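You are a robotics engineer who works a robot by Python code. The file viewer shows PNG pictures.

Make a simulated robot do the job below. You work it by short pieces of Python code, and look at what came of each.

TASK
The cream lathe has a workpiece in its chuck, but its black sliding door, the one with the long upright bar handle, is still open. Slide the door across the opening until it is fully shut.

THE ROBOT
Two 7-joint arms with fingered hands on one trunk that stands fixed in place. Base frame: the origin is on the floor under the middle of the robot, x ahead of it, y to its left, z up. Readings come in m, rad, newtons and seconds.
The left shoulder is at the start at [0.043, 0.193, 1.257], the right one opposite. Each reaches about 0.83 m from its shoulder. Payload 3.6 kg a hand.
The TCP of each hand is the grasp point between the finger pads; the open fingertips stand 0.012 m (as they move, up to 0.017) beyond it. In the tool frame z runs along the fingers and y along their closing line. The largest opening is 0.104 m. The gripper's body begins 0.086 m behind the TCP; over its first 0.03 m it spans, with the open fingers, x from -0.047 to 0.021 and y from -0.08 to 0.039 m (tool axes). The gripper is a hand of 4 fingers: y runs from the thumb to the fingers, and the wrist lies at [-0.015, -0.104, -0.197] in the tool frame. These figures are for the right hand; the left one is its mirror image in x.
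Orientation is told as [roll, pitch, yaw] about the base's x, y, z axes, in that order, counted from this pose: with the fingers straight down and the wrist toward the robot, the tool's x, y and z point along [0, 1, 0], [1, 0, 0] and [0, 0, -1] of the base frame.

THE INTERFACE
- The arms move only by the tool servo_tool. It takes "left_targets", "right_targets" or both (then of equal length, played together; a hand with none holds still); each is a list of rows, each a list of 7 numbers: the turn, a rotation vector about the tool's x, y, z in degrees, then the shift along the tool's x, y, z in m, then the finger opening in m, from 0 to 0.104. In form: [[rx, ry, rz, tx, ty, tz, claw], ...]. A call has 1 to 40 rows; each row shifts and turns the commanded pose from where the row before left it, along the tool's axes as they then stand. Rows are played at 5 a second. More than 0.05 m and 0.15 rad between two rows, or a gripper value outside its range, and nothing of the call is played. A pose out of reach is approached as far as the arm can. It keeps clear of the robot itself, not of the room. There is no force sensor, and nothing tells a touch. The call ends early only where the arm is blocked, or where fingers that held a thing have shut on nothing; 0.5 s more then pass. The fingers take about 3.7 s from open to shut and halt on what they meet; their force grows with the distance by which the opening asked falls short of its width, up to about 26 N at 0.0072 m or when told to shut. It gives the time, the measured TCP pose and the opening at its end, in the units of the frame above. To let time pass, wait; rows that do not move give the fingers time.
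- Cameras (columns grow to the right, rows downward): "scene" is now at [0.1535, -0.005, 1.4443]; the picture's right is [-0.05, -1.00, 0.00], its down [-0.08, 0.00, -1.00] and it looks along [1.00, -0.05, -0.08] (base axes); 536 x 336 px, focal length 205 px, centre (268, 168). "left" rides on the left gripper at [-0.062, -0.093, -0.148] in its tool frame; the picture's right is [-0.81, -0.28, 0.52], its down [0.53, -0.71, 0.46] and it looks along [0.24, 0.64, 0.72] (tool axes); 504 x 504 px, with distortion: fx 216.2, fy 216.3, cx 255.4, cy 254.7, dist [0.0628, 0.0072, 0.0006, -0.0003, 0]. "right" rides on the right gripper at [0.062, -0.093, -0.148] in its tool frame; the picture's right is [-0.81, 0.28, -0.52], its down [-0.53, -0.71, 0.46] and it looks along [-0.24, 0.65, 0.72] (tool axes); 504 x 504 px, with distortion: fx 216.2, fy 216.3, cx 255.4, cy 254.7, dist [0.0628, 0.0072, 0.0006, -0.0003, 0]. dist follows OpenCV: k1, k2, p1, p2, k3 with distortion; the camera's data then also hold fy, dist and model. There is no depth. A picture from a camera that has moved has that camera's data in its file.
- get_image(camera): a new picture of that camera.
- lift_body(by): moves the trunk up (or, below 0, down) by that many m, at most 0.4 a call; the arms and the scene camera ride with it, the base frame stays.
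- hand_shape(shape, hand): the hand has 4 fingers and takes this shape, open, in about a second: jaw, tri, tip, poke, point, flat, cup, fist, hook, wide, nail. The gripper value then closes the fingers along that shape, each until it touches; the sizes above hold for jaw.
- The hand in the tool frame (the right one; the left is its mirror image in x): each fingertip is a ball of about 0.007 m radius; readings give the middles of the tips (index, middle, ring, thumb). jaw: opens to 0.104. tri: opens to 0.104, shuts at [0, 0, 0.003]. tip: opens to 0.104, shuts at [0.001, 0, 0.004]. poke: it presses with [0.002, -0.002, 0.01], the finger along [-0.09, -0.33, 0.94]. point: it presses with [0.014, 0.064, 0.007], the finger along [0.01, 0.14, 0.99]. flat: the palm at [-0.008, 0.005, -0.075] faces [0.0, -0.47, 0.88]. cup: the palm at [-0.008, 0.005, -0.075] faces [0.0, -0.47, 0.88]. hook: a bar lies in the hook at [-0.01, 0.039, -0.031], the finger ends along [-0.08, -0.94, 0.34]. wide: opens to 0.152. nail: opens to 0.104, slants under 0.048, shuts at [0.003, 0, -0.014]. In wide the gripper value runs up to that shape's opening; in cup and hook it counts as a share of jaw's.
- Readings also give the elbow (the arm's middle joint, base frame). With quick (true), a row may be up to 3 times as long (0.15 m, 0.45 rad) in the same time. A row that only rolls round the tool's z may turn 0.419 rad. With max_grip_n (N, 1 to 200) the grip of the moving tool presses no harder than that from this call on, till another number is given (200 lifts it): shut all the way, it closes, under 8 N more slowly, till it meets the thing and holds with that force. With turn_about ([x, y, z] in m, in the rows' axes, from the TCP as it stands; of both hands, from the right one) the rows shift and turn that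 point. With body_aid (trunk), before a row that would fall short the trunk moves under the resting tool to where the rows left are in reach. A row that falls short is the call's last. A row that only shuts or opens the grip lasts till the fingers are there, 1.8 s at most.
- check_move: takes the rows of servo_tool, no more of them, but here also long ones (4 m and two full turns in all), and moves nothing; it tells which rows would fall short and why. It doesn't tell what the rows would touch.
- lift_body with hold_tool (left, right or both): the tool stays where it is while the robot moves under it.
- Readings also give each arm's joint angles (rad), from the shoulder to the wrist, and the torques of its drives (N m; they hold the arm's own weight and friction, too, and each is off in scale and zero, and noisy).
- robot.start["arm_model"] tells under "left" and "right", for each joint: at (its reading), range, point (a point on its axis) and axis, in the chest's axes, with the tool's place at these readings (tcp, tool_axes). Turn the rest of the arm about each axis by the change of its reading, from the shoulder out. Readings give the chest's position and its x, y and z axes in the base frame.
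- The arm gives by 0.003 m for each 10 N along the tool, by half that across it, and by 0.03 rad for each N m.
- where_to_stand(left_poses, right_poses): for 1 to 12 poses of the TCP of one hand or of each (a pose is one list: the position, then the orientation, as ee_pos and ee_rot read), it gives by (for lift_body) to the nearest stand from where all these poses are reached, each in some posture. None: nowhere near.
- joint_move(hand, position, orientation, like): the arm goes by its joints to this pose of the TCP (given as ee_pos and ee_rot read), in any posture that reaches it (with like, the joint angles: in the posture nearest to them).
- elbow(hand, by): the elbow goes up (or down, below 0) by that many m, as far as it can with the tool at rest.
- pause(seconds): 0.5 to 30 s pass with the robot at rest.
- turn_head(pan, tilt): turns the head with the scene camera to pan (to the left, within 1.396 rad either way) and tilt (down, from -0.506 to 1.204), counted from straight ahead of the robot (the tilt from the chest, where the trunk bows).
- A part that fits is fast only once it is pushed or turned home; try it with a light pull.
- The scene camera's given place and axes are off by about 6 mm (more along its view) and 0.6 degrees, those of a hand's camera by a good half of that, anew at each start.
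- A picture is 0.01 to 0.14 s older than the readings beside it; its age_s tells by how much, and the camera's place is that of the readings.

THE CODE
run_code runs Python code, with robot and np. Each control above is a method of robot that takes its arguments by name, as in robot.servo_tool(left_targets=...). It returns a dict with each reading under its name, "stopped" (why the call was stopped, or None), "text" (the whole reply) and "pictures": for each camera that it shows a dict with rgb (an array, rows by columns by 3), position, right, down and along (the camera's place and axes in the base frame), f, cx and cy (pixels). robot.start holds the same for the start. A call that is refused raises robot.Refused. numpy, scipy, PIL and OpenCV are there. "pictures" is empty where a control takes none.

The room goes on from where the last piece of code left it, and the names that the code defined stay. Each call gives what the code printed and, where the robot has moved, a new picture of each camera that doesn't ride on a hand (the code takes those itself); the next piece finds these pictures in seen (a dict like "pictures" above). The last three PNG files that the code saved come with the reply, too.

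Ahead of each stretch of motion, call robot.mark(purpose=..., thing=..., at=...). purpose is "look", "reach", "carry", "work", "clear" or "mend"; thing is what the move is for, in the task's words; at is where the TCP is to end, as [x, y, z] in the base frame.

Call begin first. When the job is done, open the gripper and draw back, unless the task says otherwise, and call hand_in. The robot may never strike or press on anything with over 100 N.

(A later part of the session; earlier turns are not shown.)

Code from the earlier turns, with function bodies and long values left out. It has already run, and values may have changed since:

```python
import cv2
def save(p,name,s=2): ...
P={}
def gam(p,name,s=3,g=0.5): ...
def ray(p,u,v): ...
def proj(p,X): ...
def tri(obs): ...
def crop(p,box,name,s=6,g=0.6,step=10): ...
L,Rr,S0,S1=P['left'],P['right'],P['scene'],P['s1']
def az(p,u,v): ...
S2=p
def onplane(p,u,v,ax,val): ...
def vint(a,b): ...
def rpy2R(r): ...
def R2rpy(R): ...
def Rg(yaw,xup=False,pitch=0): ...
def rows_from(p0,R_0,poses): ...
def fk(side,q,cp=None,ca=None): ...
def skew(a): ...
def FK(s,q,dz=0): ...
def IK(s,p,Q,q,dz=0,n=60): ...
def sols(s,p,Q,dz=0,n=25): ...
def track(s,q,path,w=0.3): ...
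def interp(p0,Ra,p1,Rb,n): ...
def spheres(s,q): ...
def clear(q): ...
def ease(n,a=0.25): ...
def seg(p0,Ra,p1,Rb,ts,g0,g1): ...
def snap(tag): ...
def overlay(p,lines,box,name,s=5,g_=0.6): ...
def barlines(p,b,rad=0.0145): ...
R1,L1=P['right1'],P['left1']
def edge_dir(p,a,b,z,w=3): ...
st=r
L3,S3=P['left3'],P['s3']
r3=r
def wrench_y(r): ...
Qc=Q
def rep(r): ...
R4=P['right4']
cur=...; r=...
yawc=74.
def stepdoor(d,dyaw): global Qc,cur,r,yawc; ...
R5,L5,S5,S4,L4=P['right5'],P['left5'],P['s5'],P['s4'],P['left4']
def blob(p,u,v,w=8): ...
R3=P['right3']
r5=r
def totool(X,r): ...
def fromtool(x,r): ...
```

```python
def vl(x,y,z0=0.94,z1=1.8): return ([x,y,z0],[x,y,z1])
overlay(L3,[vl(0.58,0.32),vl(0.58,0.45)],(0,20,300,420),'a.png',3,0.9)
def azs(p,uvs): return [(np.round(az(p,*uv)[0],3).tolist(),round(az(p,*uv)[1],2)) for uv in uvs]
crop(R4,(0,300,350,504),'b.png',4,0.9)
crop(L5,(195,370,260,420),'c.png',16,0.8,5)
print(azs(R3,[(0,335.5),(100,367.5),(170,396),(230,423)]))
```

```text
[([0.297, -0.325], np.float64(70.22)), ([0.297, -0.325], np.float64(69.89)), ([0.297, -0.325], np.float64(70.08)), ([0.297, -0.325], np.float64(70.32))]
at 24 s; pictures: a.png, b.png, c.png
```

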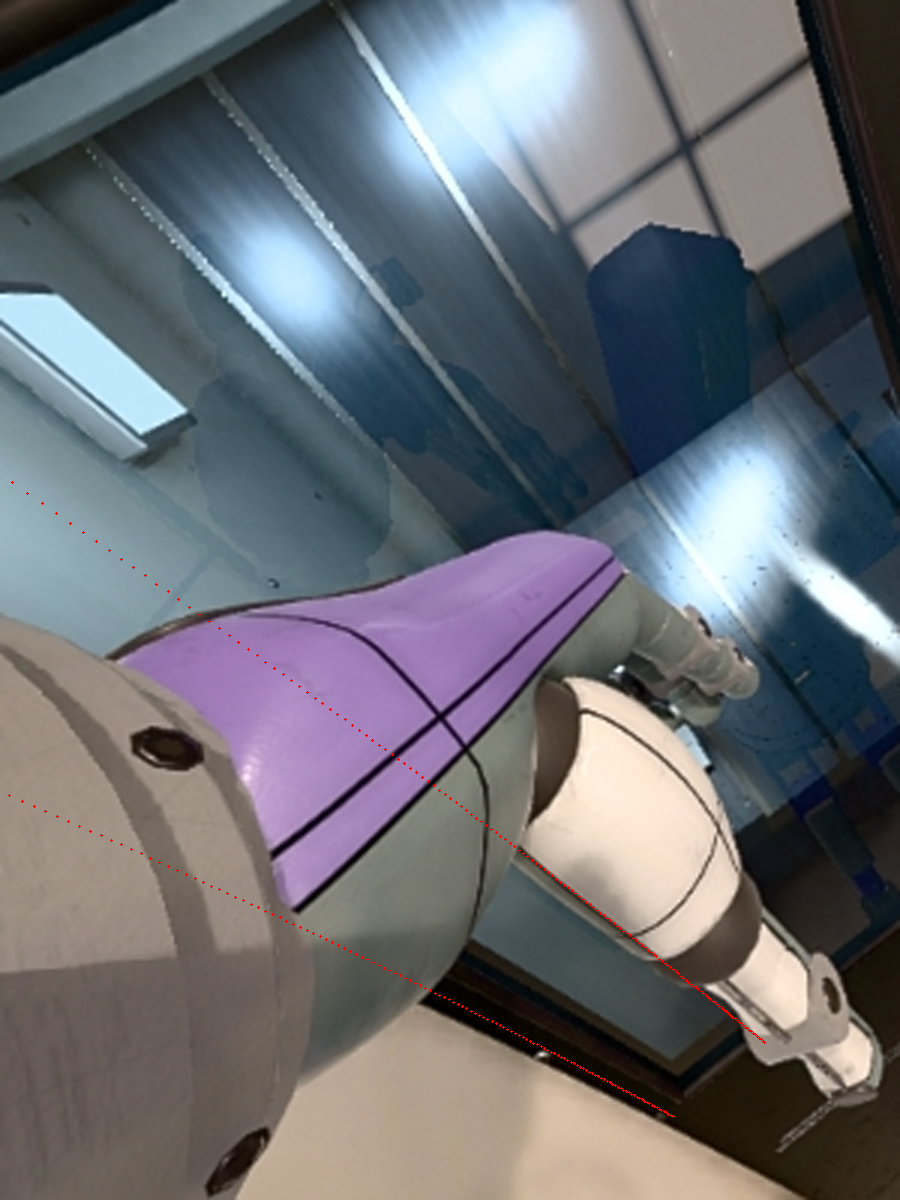

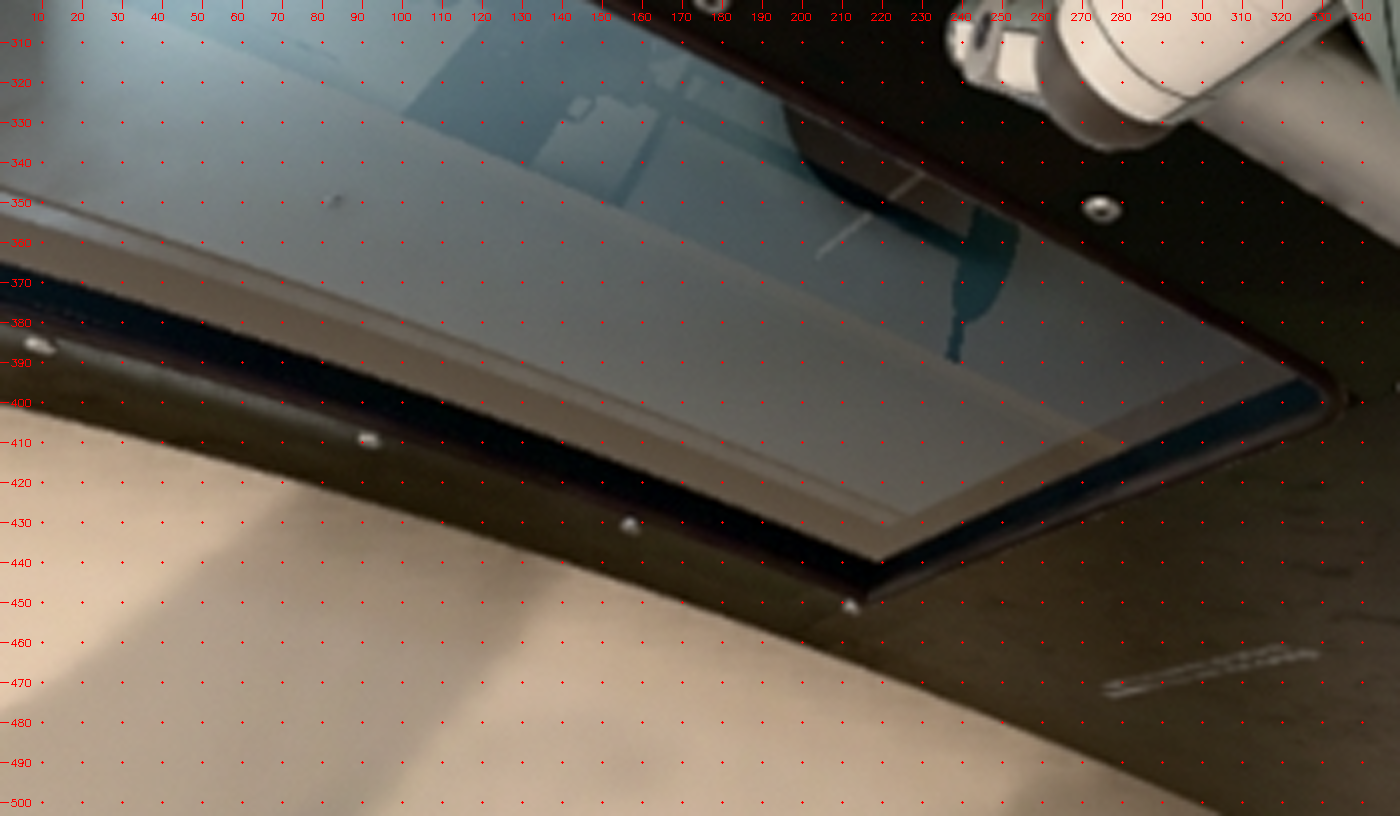

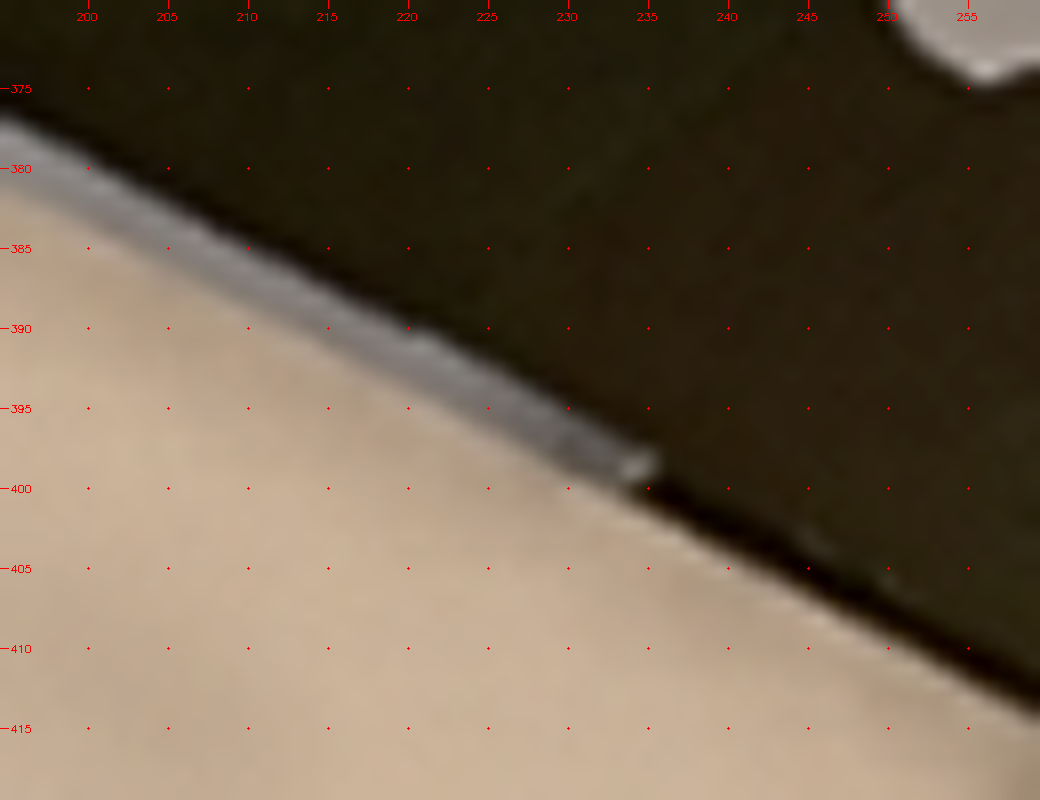

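```python
def swing(piv,d,dyaw,n,grip=0):
    global cur,Qc,yawc,r
    piv=np.array(piv);b=cur+Qc@piv;ps=[]
    for t in ease(n,0.3):
        Qn=Rg(yawc+dyaw*t,True);ps.append((b-[0,d*t,0]-Qn@piv,Qn,grip))
    rows=rows_from(cur,Qc,ps);c=robot.check_move(right_targets=rows)['text'].split('\n')[0];print(c)
    assert c.startswith('every')
    r=robot.servo_tool(right_targets=rows);cur,Qc=ps[-1][:2];yawc+=dyaw;rep(r)
scr=-0.226
def doorpos(tag):
    global scr
    p=robot.get_image(camera='scene')['pictures']['scene'];P['s'+tag]=p;ys=[]
    for z in (1.4366,1.2775,1.1166):
        uv=proj(p,[0.482,scr-0.003,z])[0];uv=blob(p,*uv,9);uv=blob(p,*uv,7);ys.append(onplane(p,*uv,0,0.482)[1])
    scr=np.mean(ys);print('screws y',np.round(ys,4).tolist(),round(scr,4));crop(p,(0,0,536,336),'a.png',3,0.6,20)
doorpos('5b')
robot.mark(purpose="work", thing="the black sliding door, to its end stop", at=[0.44,-0.365,1.40])
swing([0,0.004,-0.0255],0.001,-20,5)
snap('6');doorpos('6');print(r['right_fingertips'])
```

```text
screws y [-0.225, -0.2268, -0.2282] -0.2266
every row is in reach
25.2 None pos [0.4422, -0.3518, 1.4004] lag mm [ 4.9 10.2  0.4] rot [1.564, 0.004, -0.874] grip 0.0077 tq [4.86, 0.66, 6.34, -6.09, -2.87, 0.38, 0.09] chest [0.0245, 0.0026, 1.2632]
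screws y [-0.2251, -0.2268, -0.2282] -0.2267
[[0.0071, 0.0058, 0.003], [-0.0102, 0.0, -0.0001], [-0.0268, 0.0049, -0.0021], [-0.0003, -0.0056, -0.0005]]
at 25 s; pictures: scene, left.png, right.png, a.png
```

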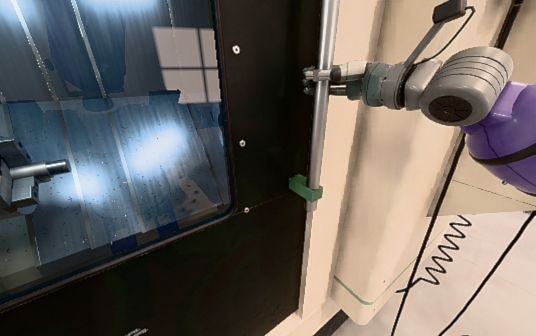

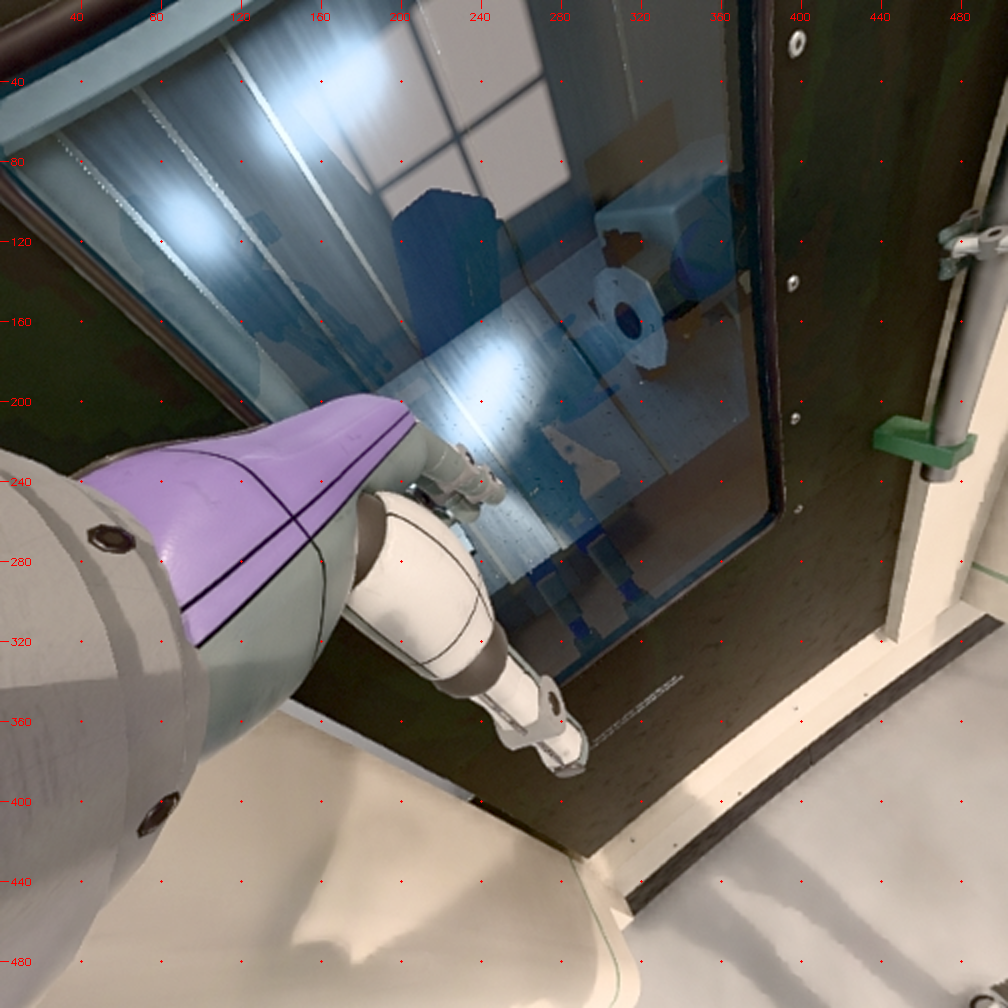

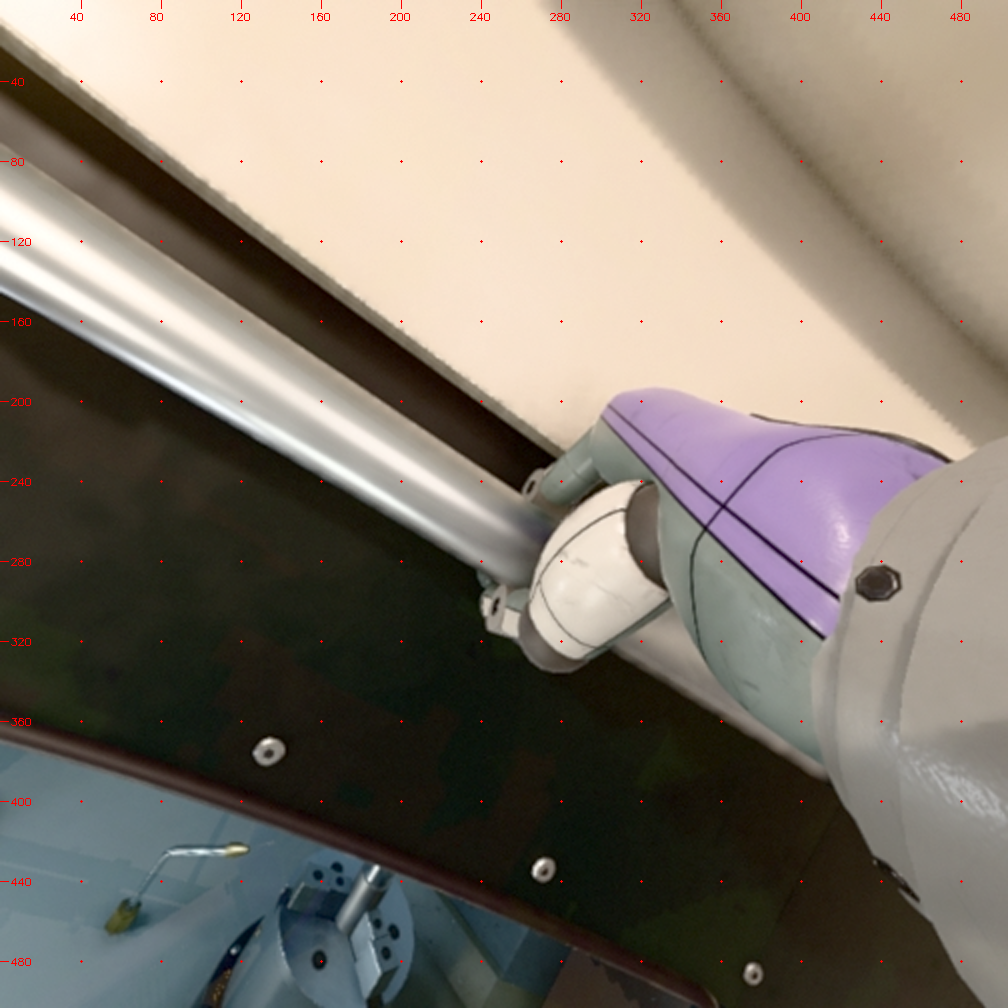

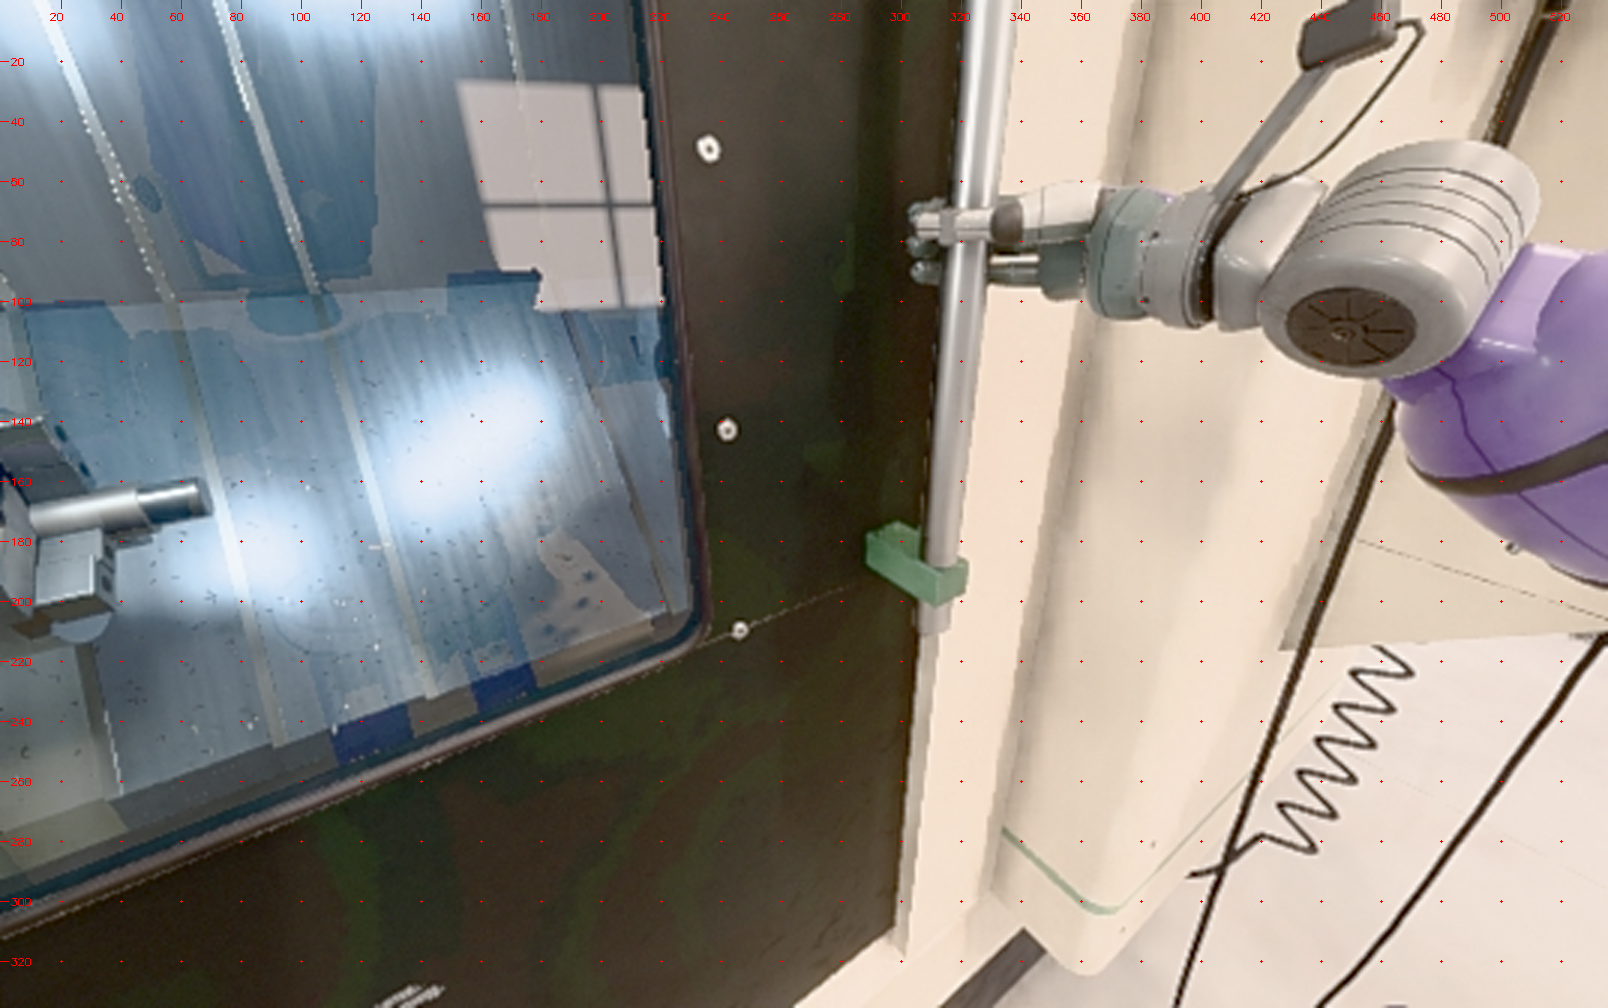

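```python
def pix(tag):
    s=P['s'+tag];print(tag,'scene',np.round([blob(s,235.5,49,8),blob(s,241.5,143,7),blob(s,246,210,6)],2).ravel(),s['position'],s['along'],s['age_s'],'y',round(onplane(S5,*blob(s,241.5,143,7),0,0.482)[1],4))
    a=cv2.cvtColor(S5['rgb'],cv2.COLOR_RGB2GRAY).astype(np.float32)[230:330,310:470];b=cv2.cvtColor(s['rgb'],cv2.COLOR_RGB2GRAY).astype(np.float32)[230:330,310:470]
    print('   bg shift',np.round(cv2.phaseCorrelate(a,b)[0],2))
    if 'left'+tag in P:
        l=P['left'+tag];uv=blob(l,*blob(l,396,142,6),6);uv2=blob(l,*blob(l,397,23,9),9);print('   left',np.round([uv,uv2],2).ravel(),l['age_s'],'y',round(onplane(L5,*uv2,0,0.482)[1],4))
for t in ['5','5b','6']: pix(t)
P['s6b']=robot.get_image(camera='scene')['pictures']['scene'];rr=robot.get_image(camera='left');P['left6b']=rr['pictures']['left'];pix('6b');print(rr['text'])
R6=P['right6'];r6=r
crop(R6,(190,150,350,350),'a.png',6,0.55)
```

```text
5 scene [234.68  49.36 241.17 142.91 245.63 209.4 ] [ 0.136 -0.054  1.408] [ 0.743 -0.509 -0.435] 0.026 y -0.2268
   bg shift [0. 0.]
   left [392.39 141.71 394.    24.25] 0.032 y -0.2217
5b scene [234.68  49.36 241.17 142.92 245.62 209.42] [ 0.136 -0.054  1.408] [ 0.743 -0.509 -0.435] 0.026 y -0.2268
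   bg shift [-0.01 -0.01]
6 scene [235.81  49.06 242.   142.77 246.24 209.49] [ 0.137 -0.052  1.408] [ 0.742 -0.509 -0.435] 0.048 y -0.2286
   bg shift [0.21 0.17]
   left [395.78 139.32 398.23  20.95] 0.02 y -0.2284
6b scene [235.81  49.06 242.   142.77 246.25 209.49] [ 0.137 -0.052  1.408] [ 0.742 -0.509 -0.435] 0.048 y -0.2286
   bg shift [0.21 0.16]
   left [395.78 139.33 398.23  20.95] 0.02 y -0.2284
taken
at 25 s; pictures: a.png
```

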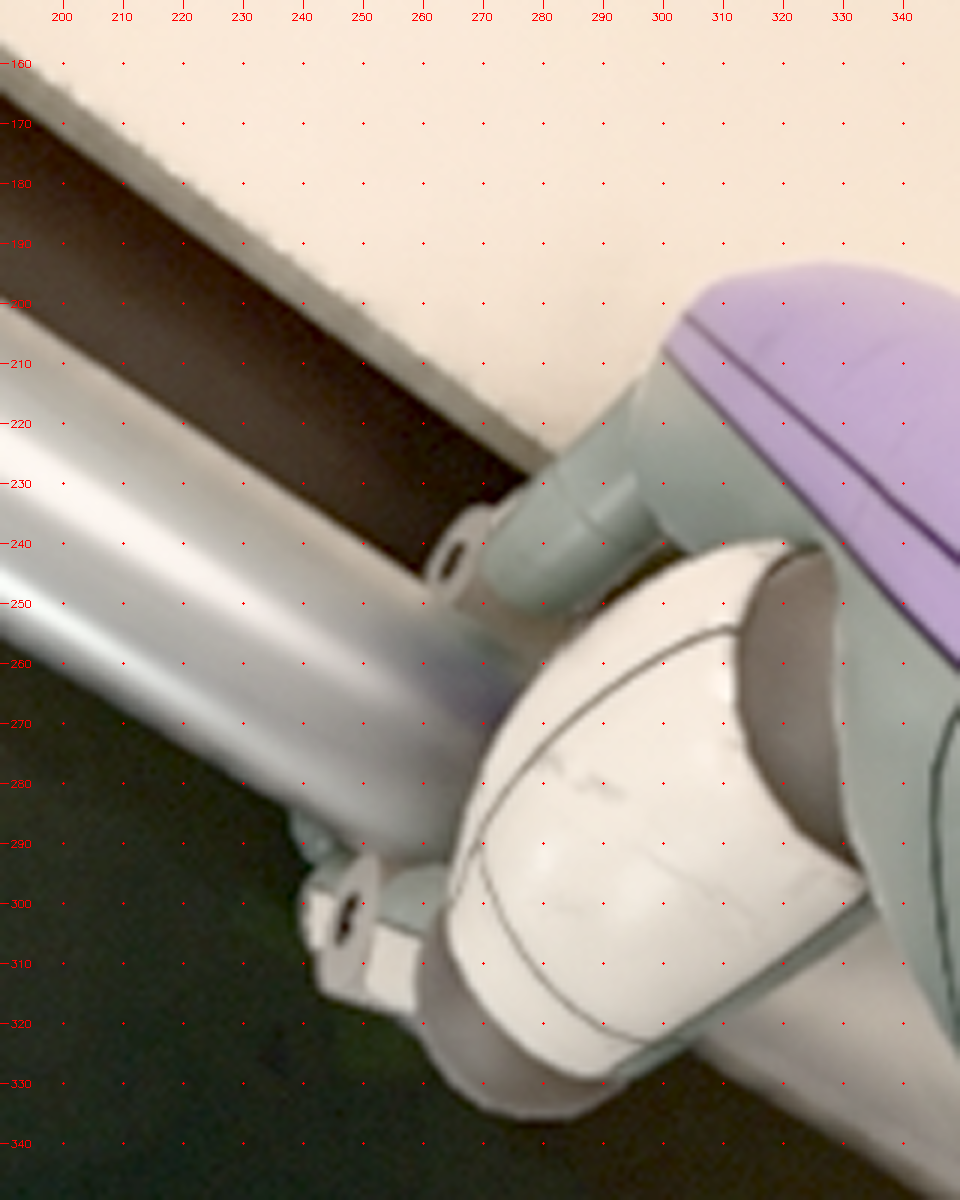

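```python
L6=P['left6'];S6=P['s6']
def flow(a,b,pts,w=15):
    A=cv2.cvtColor(a['rgb'],cv2.COLOR_RGB2GRAY);B=cv2.cvtColor(b['rgb'],cv2.COLOR_RGB2GRAY)
    p0=np.float32(list(pts.values())).reshape(-1,1,2);p1,_,_=cv2.calcOpticalFlowPyrLK(A,B,p0,None,winSize=(w,w),maxLevel=1)
    for k,u,v in zip(pts,p0[:,0],p1[:,0]): print(k,v-u,'on door plane',np.round(1000*(onplane(a,*v,0,0.482)-onplane(a,*u,0,0.482)),1))
flow(L5,L6,{'turret':(313,160),'lamp':(163,20),'jambfoot':(448,320),'green':(486,282),'plinth':(313,450),'screwtop':(394,24),'screw2':(392,142),'screw3':(395,210),'screw4':(397,255),'standoff':(436,219),'text':(338,340),'win':(385,258),'winL':(3,88),'trail':(180,369)})
flow(S5,S6,{'wp':(65,165),'green':(335,276),'coil':(437,282),'s1':(235,49),'s2':(241,143),'s3':(246,209),'standoff':(289,182),'text':(143,330)})
for k in ['left3','left4','left5','left6']: print(P[k]['position'].tolist(),P[k]['along'].tolist())
for k in ['s2','s3','s4','s5','s6']: print(P[k]['position'].tolist(),P[k]['along'].tolist())
print(az(R6,220,218.5),az(R6,220,274),az(R6,250,199.5),az(R6,250,207.5))
```

```text
turret [ 0.095 -0.366] on door plane [ 0.  -0.3  0.4]
lamp [-0.002 -0.392] on door plane [ 0.  -0.2  0.2]
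jambfoot [0.274 0.204] on door plane [ 0.  -2.1 -4.6]
green [ 0.292 -0.292] on door plane [ 0.  -1.3  0.9]
plinth [-0.02  -0.008] on door plane [0.  0.  0.3]
screwtop [ 4.306 -3.393] on door plane [ 0.  -6.8  0. ]
screw2 [ 3.253 -2.156] on door plane [ 0.  -7.3 -0.4]
screw3 [ 2.535 -1.593] on door plane [ 0.  -7.2 -0.7]
screw4 [ 1.888 -0.761] on door plane [ 0.  -6.4 -2.5]
standoff [ 2.305 -3.18 ] on door plane [-0.  -6.8  5.8]
text [ 1.45  -0.958] on door plane [ 0.  -5.8 -1. ]
win [ 1.692 -1.05 ] on door plane [ 0.  -5.7 -0.8]
winL [8.141 0.466] on door plane [ 0.  -4.5 -2. ]
trail [ 2.511 -1.033] on door plane [ 0.  -4.5 -2.4]
wp [ 0.28  -0.269] on door plane [ 0.  -0.4  0.3]
green [ 0.195 -0.006] on door plane [ 0.  -1.6 -1.2]
coil [0.095 0.122] on door plane [  0.  -30.4 -28.4]
s1 [ 1.138 -0.286] on door plane [ 0.  -2.1  0.5]
s2 [ 0.816 -0.14 ] on door plane [ 0.  -1.8 -0.1]
s3 [ 0.612 -0.028] on door plane [ 0.  -1.6 -0.6]
standoff [ 0.681 -0.195] on door plane [ 0.  -2.3 -0.2]
text [ 0.496 -0.153] on door plane [ 0.  -0.8 -0.4]
[0.1616, 0.1332, 1.6747] [0.7816, -0.0628, -0.6205]
[0.1614, 0.1338, 1.6763] [0.7814, -0.0637, -0.6208]
[0.1617, 0.134, 1.6763] [0.7813, -0.0639, -0.6209]
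[0.1628, 0.135, 1.6756] [0.782, -0.0636, -0.6201]
[0.1362, -0.0549, 1.4081] [0.7428, -0.5085, -0.4355]
[0.1363, -0.0527, 1.4078] [0.7428, -0.5093, -0.4346]
[0.1361, -0.0532, 1.4078] [0.7428, -0.5092, -0.4347]
[0.1363, -0.0536, 1.4081] [0.7427, -0.5091, -0.4351]
[0.1373, -0.0522, 1.408] [0.7424, -0.5094, -0.4351]
(array([ 0.269, -0.375]), np.float64(-4.477588878338625), np.float64(-1.5930288475318481)) (array([ 0.269, -0.375]), np.float64(7.699812297448357), np.float64(-9.322483754374625)) (array([ 0.269, -0.375]), np.float64(-12.85545935620442), np.float64(-5.212700394739432)) (array([ 0.269, -0.375]), np.float64(-11.219528417388332), np.float64(-6.352392840193589))
at 25 s; pictures: none, as the robot has not moved
```

```python
def tcp_from(p):
    Rc=np.array([[-0.81,0.28,-0.52],[-0.53,-0.71,0.46],[-0.24,0.65,0.72]]).T
    Rc=rpy2R(robot.start['right_ee_rot']).T@np.stack([Rr['right'],Rr['down'],Rr['along']],1)
    off=rpy2R(robot.start['right_ee_rot']).T@(Rr['position']-np.array(robot.start['right_ee_pos']))
    R=np.stack([p['right'],p['down'],p['along']],1)@Rc.T
    return np.round(p['position']-R@off,4).tolist()
for k in ['right1','right2','right3','right4','right5','right6']: print(k,tcp_from(P[k]))
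print('now',tcp_from(robot.get_image(camera='right')['pictures']['right']),cur.round(4).tolist())
def greg(s,q):
    x,R,pts,axs=FK(s,np.array(q));cs=[(0.5*(pts[1]+pts[3]),3),(0.5*(pts[3]+pts[5]),5),(pts[5],5),(pts[5]+0.5*(x-pts[5]),7)]
    return np.stack([np.r_[np.cross(axs,c-pts)[:n,2],np.zeros(7-n)]*9.81 for c,n in cs],1)
D=[('right',robot.start['right_joint angles'],robot.start['right_joint torques']),('left',robot.start['left_joint angles'],robot.start['left_joint torques']),('left',r['left_joint angles'],r['left_joint torques']),('right',[2.3,0.103,-1.449,2.03,-2.714,1.297,0.038],[11.13,4.59,5.44,-2.6,-1.58,0.08,-0.03])]
from scipy.optimize import nnls
A=np.vstack([greg(s,q) for s,q,_ in D]);b=np.concatenate([t for *_,t in D]);m,_=nnls(A,b);print(m,(A@m-b).reshape(-1,7))
def force(r):
    q=r['right_joint angles'];x,R,pts,axs=FK('right',np.array(q));t=np.array(r['right_joint torques'])-greg('right',q)@m
    w=np.array([1,1,1,1.5,3,3,3]);J=np.c_[np.cross(axs,x-0.025*R[:,2]-pts)]
    return np.linalg.lstsq(J*w[:,None],t*w,rcond=None)[0],t
for k in (st,r3,r5,r6): print(force(k))
```

```text
right1 [0.4037, 0.244, 1.4013]
right2 [0.4268, 0.3244, 1.4001]
right3 [0.4264, -0.2079, 1.3997]
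right4 [0.4266, -0.266, 1.3999]
right5 [0.4317, -0.349, 1.4009]
right6 [0.4415, -0.3509, 1.4008]
now [0.4415, -0.3509, 1.4008] [0.4373, -0.362, 1.4]
[5.015 0.    0.221 1.486] [[ 0.124 -0.768  0.7    0.252  0.178  0.016  0.087]
 [-1.633 -0.626  1.322 -0.161  0.105 -0.075  0.036]
 [-1.055 -0.228  1.224 -0.303  0.025 -0.018  0.078]
 [ 0.495 -2.341  0.96   0.221  0.103 -0.02   0.288]]
(array([-0.589, -6.884,  0.875]), array([ 0.189,  4.089, -0.466, -0.299, -0.214,  0.614, -0.288]))
(array([ -1.612, -13.591,   0.059]), array([ 0.719,  5.41 ,  0.377, -4.653, -1.186, -0.203, -0.168]))
(array([  0.772, -15.074,   0.747]), array([ 0.904,  6.025,  0.989, -5.816, -2.372, -0.908, -0.218]))
(array([ -4.643, -14.061,   0.952]), array([ 1.38 ,  6.059,  0.622, -4.821, -2.417,  1.637, -0.168]))
at 25 s; pictures: none, as the robot has not moved
```

```python
def push(d,n=2,grip=0,hold=1):
    global cur,r
    nx=cur-[0,d,0]
    r=robot.servo_tool(right_targets=rows_from(cur,Qc,seg(cur,Qc,nx,Qc,list(np.arange(1,n+1)/n)+[1]*hold,grip,grip)));cur=nx;rep(r);print('F',force(r)[0],r['right_fingertips'])
def dpos(tag):
    l=robot.get_image(camera='left')['pictures']['left'];P['left'+tag]=l
    global sy
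    uv=proj(L5,[0.482,sy-0.003,1.6012])[0];uv=blob(l,*blob(l,*blob(l,uv[0],max(uv[1],12),11),9),9);sy=onplane(L5,*uv,0,0.482)[1];print('door screw y',round(sy,4));return sy
def dpos(tag):
    l=robot.get_image(camera='left')['pictures']['left'];P['left'+tag]=l
    global sy
    uv=proj(L5,[0.482,sy-0.003,1.4455])[0];uv=blob(l,*blob(l,*blob(l,*uv,8),6),6);sy=onplane(L5,*uv,0,0.482)[1];print('door screw y',round(sy,4));return sy
sy=-0.226;dpos('6c')
push(0.007);snap('7');dpos('7');print(tcp_from(P['right7']))
crop(P['right7'],(190,150,350,350),'a.png',6,0.55)
```

```text
door screw y -0.2275
26.0 None pos [0.442, -0.359, 1.4001] lag mm [ 4.7 10.   0.1] rot [1.567, 0.003, -0.878] grip 0.0077 tq [4.63, 1.3, 7.25, -5.87, -3.01, 0.09, 0.13] chest [0.0246, 0.0022, 1.2633]
F [ -7.016 -14.25    1.355] [[0.0059, 0.0048, 0.0027], [-0.0102, 0.0, -0.0001], [-0.0268, 0.0049, -0.0021], [-0.0002, -0.0072, -0.0017]]
door screw y -0.2344
[0.4424, -0.3601, 1.4018]
at 26 s; pictures: scene, left.png, right.png, a.png
```

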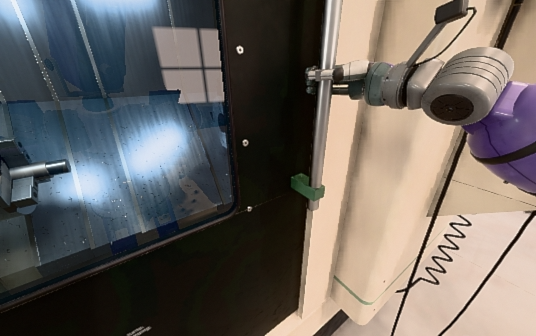

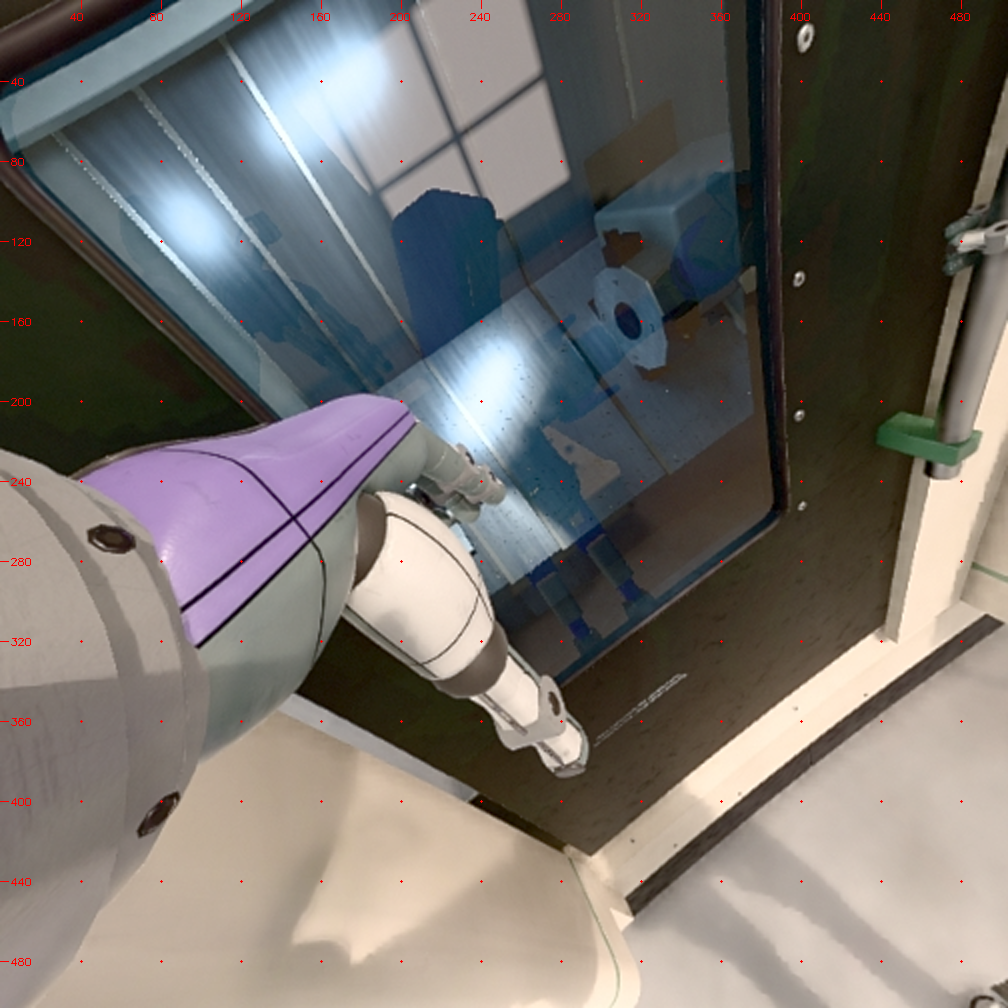

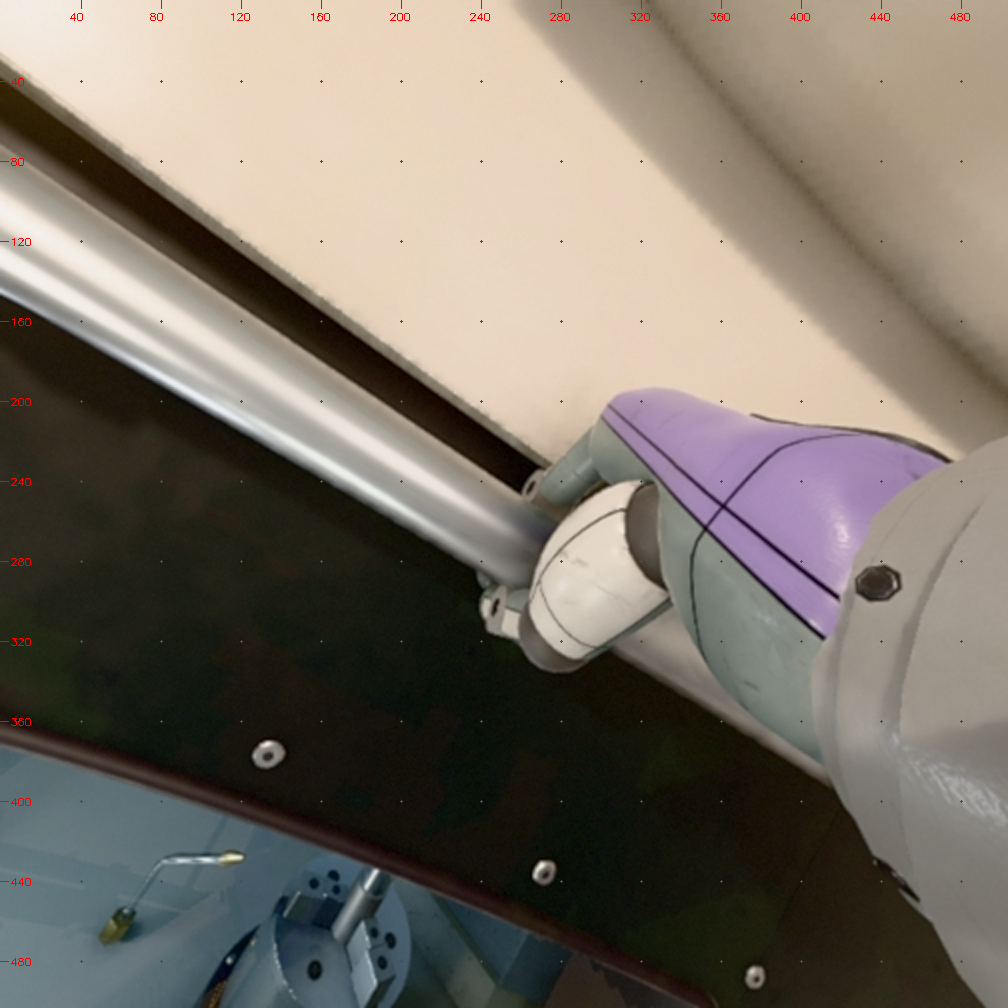

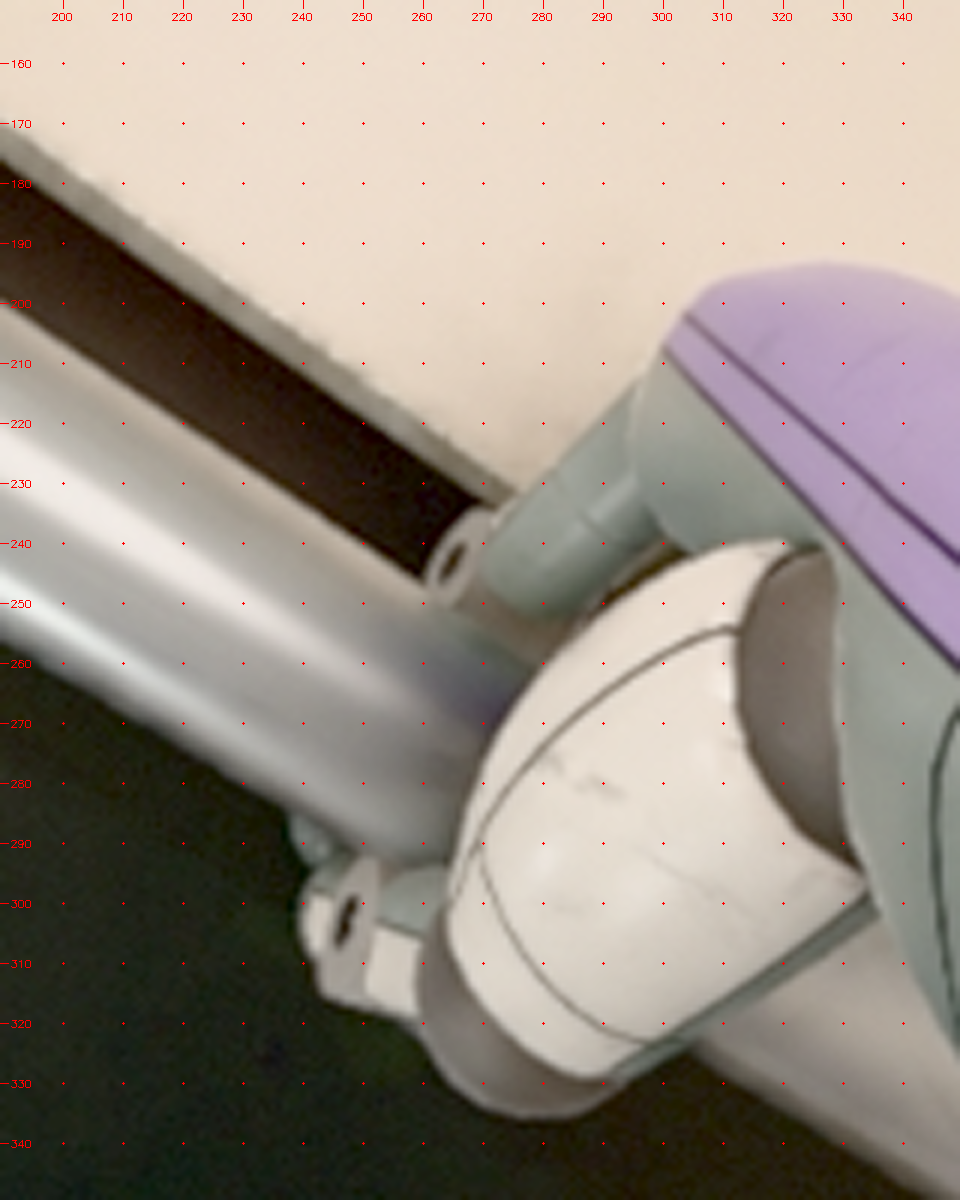

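```python
L7=P['left7'];R7=P['right7']
crop(L7,(135,335,315,445),'a.png',8,0.7,10)
crop(L7,(195,370,260,420),'b.png',16,0.7,5)
print(az(R7,220,219),az(R7,220,274.5),az(R7,250,213),az(R7,250,219.5))
```

```text
(array([ 0.27 , -0.383]), np.float64(-4.685832448522894), np.float64(-1.7296082257753764)) (array([ 0.27 , -0.383]), np.float64(7.505792045850577), np.float64(-9.447650756453838)) (array([ 0.27 , -0.383]), np.float64(-10.384227802143073), np.float64(-7.217674339375194)) (array([ 0.27 , -0.383]), np.float64(-9.006738372873562), np.float64(-8.161568977179888))
at 26 s; pictures: a.png, b.png
```

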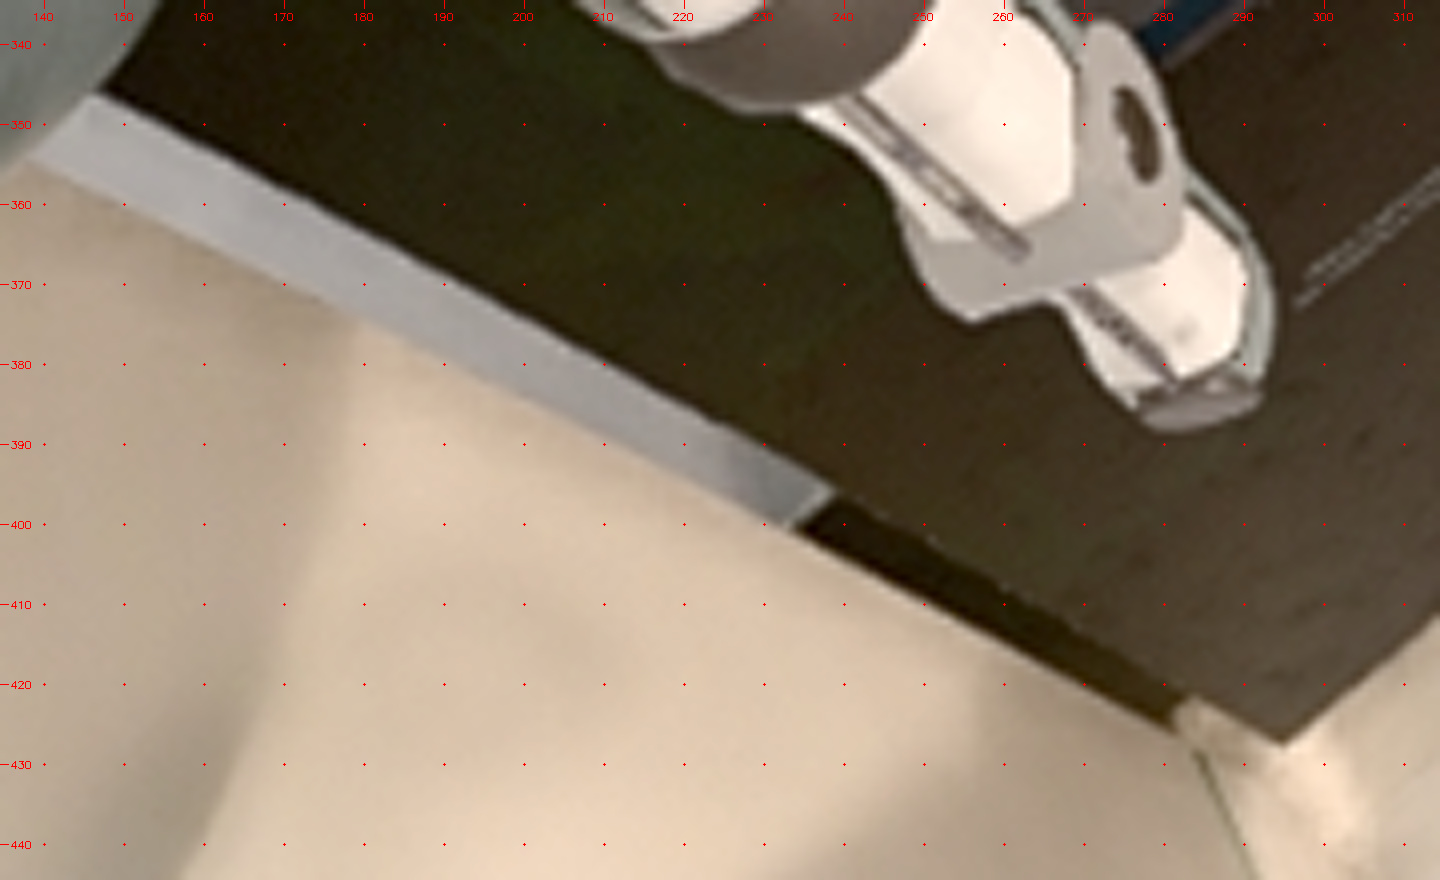

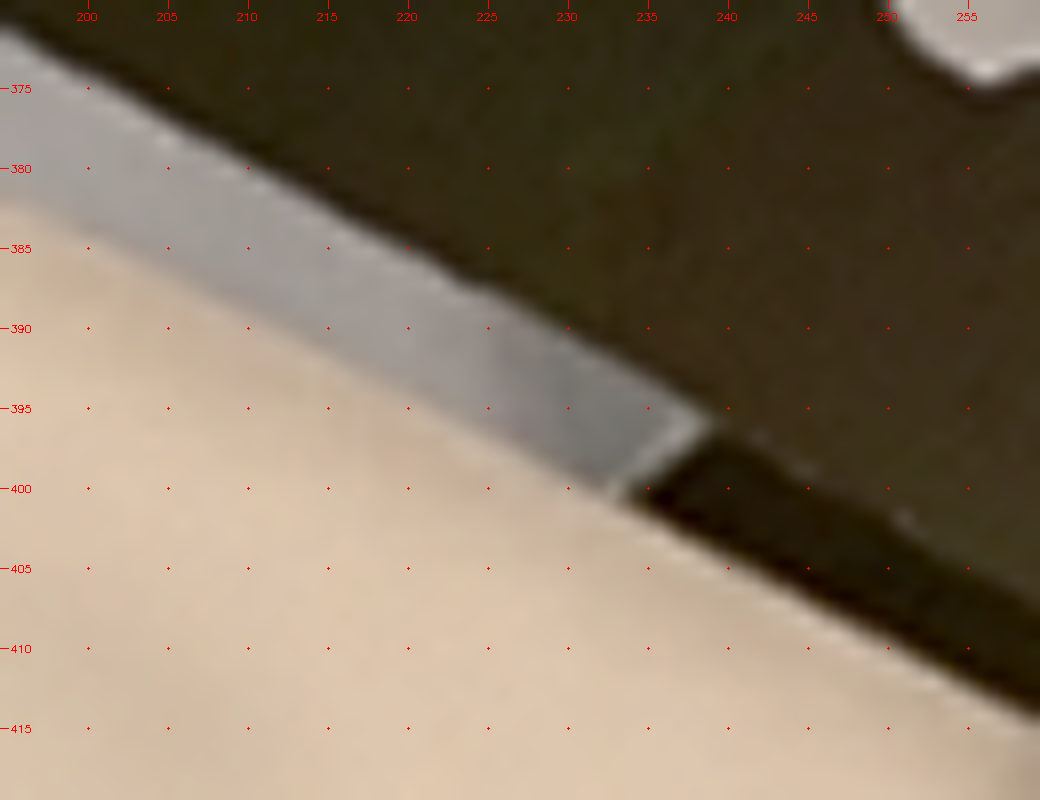

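```python
def camtool(p):
    Rc=rpy2R(robot.start['right_ee_rot']).T@np.stack([Rr['right'],Rr['down'],Rr['along']],1)
    off=rpy2R(robot.start['right_ee_rot']).T@(Rr['position']-np.array(robot.start['right_ee_pos']))
    q=dict(p);q.update(position=off,right=Rc[:,0],down=Rc[:,1],along=Rc[:,2]);return q
T=camtool(R1)
print('tip proj',proj(T,[0.0066,0.039,0.0043]))
for x in (0.015,0.0165,0.018):
    print(x,'PIP63',onplane(T,273.5,223,0,x),'DIP63',onplane(T,259.5,244,0,x-0.001),'PIP0',onplane(T,265,243,0,x))
F0=np.array([[0.03,-0.072],[0.0355,-0.028],[0.021,-0.007],[0.005,0.003]]);F1=np.array([[0.03,-0.072],[0.051,-0.034],[0.048,-0.011],[0.039,0.004]])
def sd(P_,c):
    d=[]
    for a,b in zip(P_[:-1],P_[1:]):
        t=np.clip((c-a)@(b-a)/((b-a)@(b-a)),0,1);d.append(np.linalg.norm(a+t*(b-a)-c))
    return min(d)
barn=np.array([0.422,-0.3790,1.40]);corner=np.array([0.447,-0.4155,1.40])
plan=[(0.0015,-0.0276,39.5,0.004),(0.003,-0.0276,39.5,0.010),(0.0045,-0.0276,39.5,0.0155),(0.006,-0.0276,39.5,0.021),(0.0075,-0.027,39,0.0265),(0.0085,-0.026,38.5,0.032),(0.009,-0.024,37.5,0.0375),(0.009,-0.021,36,0.043),(0.0075,-0.016,33,0.045),(0.005,-0.011,29,0.045),(0.002,-0.006,24.5,0.045),(0.0005,-0.003,21.5,0.045),(0,-0.002,20,0.040)]
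ps=[]
for y,z,yw,op in plan:
    Qn=Rg(yw,True);p=barn-Qn@[0,y,z];c=(Qn.T@(corner-p))[1:];Fg=F0+(F1-F0)*op/0.063
    ps.append((p,Qn,op));print(p,yw,op,'bar',round(sd(Fg,np.array([y,z]))-0.0232,4),'corner',round(sd(Fg,c)-0.007,4))
ext=[(ps[-1][0]-[0,0.03,0],ps[-1][1],0)]
print(robot.check_move(right_targets=rows_from(cur,Qc,ps+ext))['text'])
print(robot.check_move(right_targets=[[0,0,0,0,0,0,0]])['text'],fromtool(r['right_fingertips'][0],r),cur+Qc@r['right_fingertips'][0])
```

```text
tip proj [[257.689 259.469]]
0.015 PIP63 [ 0.015  0.062 -0.025] DIP63 [ 0.014  0.048 -0.006] PIP0 [ 0.015  0.037 -0.022]
0.0165 PIP63 [ 0.017  0.057 -0.029] DIP63 [ 0.015  0.043 -0.01 ] PIP0 [ 0.017  0.033 -0.026]
0.018 PIP63 [ 0.018  0.052 -0.033] DIP63 [ 0.017  0.039 -0.015] PIP0 [ 0.018  0.028 -0.03 ]
[ 0.442 -0.36   1.4  ] 39.5 0.004 bar 0.0055 corner 0.0024
[ 0.441 -0.359  1.4  ] 39.5 0.01 bar 0.006 corner 0.0024
[ 0.44  -0.358  1.4  ] 39.5 0.0155 bar 0.0065 corner 0.0025
[ 0.439 -0.357  1.4  ] 39.5 0.021 bar 0.0068 corner 0.0025
[ 0.438 -0.356  1.4  ] 39 0.0265 bar 0.0069 corner 0.0026
[ 0.437 -0.356  1.4  ] 38.5 0.032 bar 0.0074 corner 0.0024
[ 0.436 -0.357  1.4  ] 37.5 0.0375 bar 0.0074 corner 0.0027
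[ 0.434 -0.359  1.4  ] 36 0.043 bar 0.0074 corner 0.0027
[ 0.431 -0.364  1.4  ] 33 0.045 bar 0.0061 corner 0.0027
[ 0.429 -0.369  1.4  ] 29 0.045 bar 0.0052 corner 0.0023
[ 0.427 -0.375  1.4  ] 24.5 0.045 bar 0.0058 corner 0.0043
[ 0.425 -0.377  1.4  ] 21.5 0.045 bar 0.0064 corner 0.0061
[ 0.424 -0.378  1.4  ] 20 0.04 bar 0.004 corner 0.0088
every row is in reach
right fingertips at the last pose, as now bent (base frame): [[0.429, -0.412, 1.407], [0.425, -0.408, 1.39], [0.425, -0.413, 1.374], [0.422, -0.402, 1.401]]
every row is in reach
right fingertips at the last pose, as now bent (base frame): [[0.444, -0.371, 1.407], [0.439, -0.368, 1.39], [0.44, -0.374, 1.374], [0.434, -0.364, 1.401]] [ 0.447 -0.361  1.406] [ 0.442 -0.371  1.406]
at 26 s; pictures: scene
```

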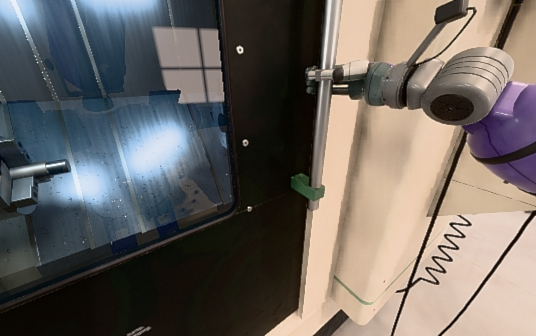

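```python
cur=cur+[0.002,0,0.0005]
plan=[(0.003,-0.0276,39.5,0.0),(0.005,-0.0276,39.5,0.012),(0.007,-0.0276,39.5,0.0155),(0.0085,-0.0276,39.5,0.021),(0.010,-0.027,39,0.0265),(0.011,-0.026,38.5,0.032),(0.0115,-0.024,37.5,0.0375),(0.011,-0.021,36,0.043),(0.009,-0.016,33,0.047),(0.0065,-0.011,29,0.047),(0.003,-0.006,24.5,0.047),(0.0005,-0.0035,21.5,0.047),(0,-0.003,20,0.042),(0,-0.003,20,0.0)]
ps=[(barn-Rg(yw,True)@[0,y,z],Rg(yw,True),op) for y,z,yw,op in plan]
robot.mark(purpose="reach", thing="the bar handle, with the fingertips, clear of the jamb", at=[float(v) for v in ps[-1][0]])
r=robot.servo_tool(right_targets=rows_from(cur,Qc,ps));cur,Qc=ps[-1][:2];yawc=20;rep(r);print('F',force(r)[0],r['right_fingertips'],r['right_joint angles'])
snap('8');dpos('8');print(tcp_from(P['right8']))
crop(P['right8'],(190,150,350,350),'a.png',6,0.55)
```

```text
30.6 None pos [0.4246, -0.3774, 1.4003] lag mm [-0.2  0.6  0.3] rot [1.568, -0.006, -1.218] grip 0.0219 tq [2.77, -4.34, 4.39, -1.84, -1.4, -0.57, 0.05] chest [0.0251, -0.0007, 1.264]
F [ 0.085 -1.262 -0.882] [[0.0057, 0.0189, 0.0034], [-0.0096, 0.0181, 0.0042], [-0.0273, 0.0187, 0.0003], [0.0006, -0.0201, 0.0031]] [2.41, 1.789, -1.431, 2.457, -2.431, 1.131, -0.543]
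door screw y -0.23
[0.425, -0.3772, 1.4007]
at 31 s; pictures: scene, left.png, right.png, a.png
```

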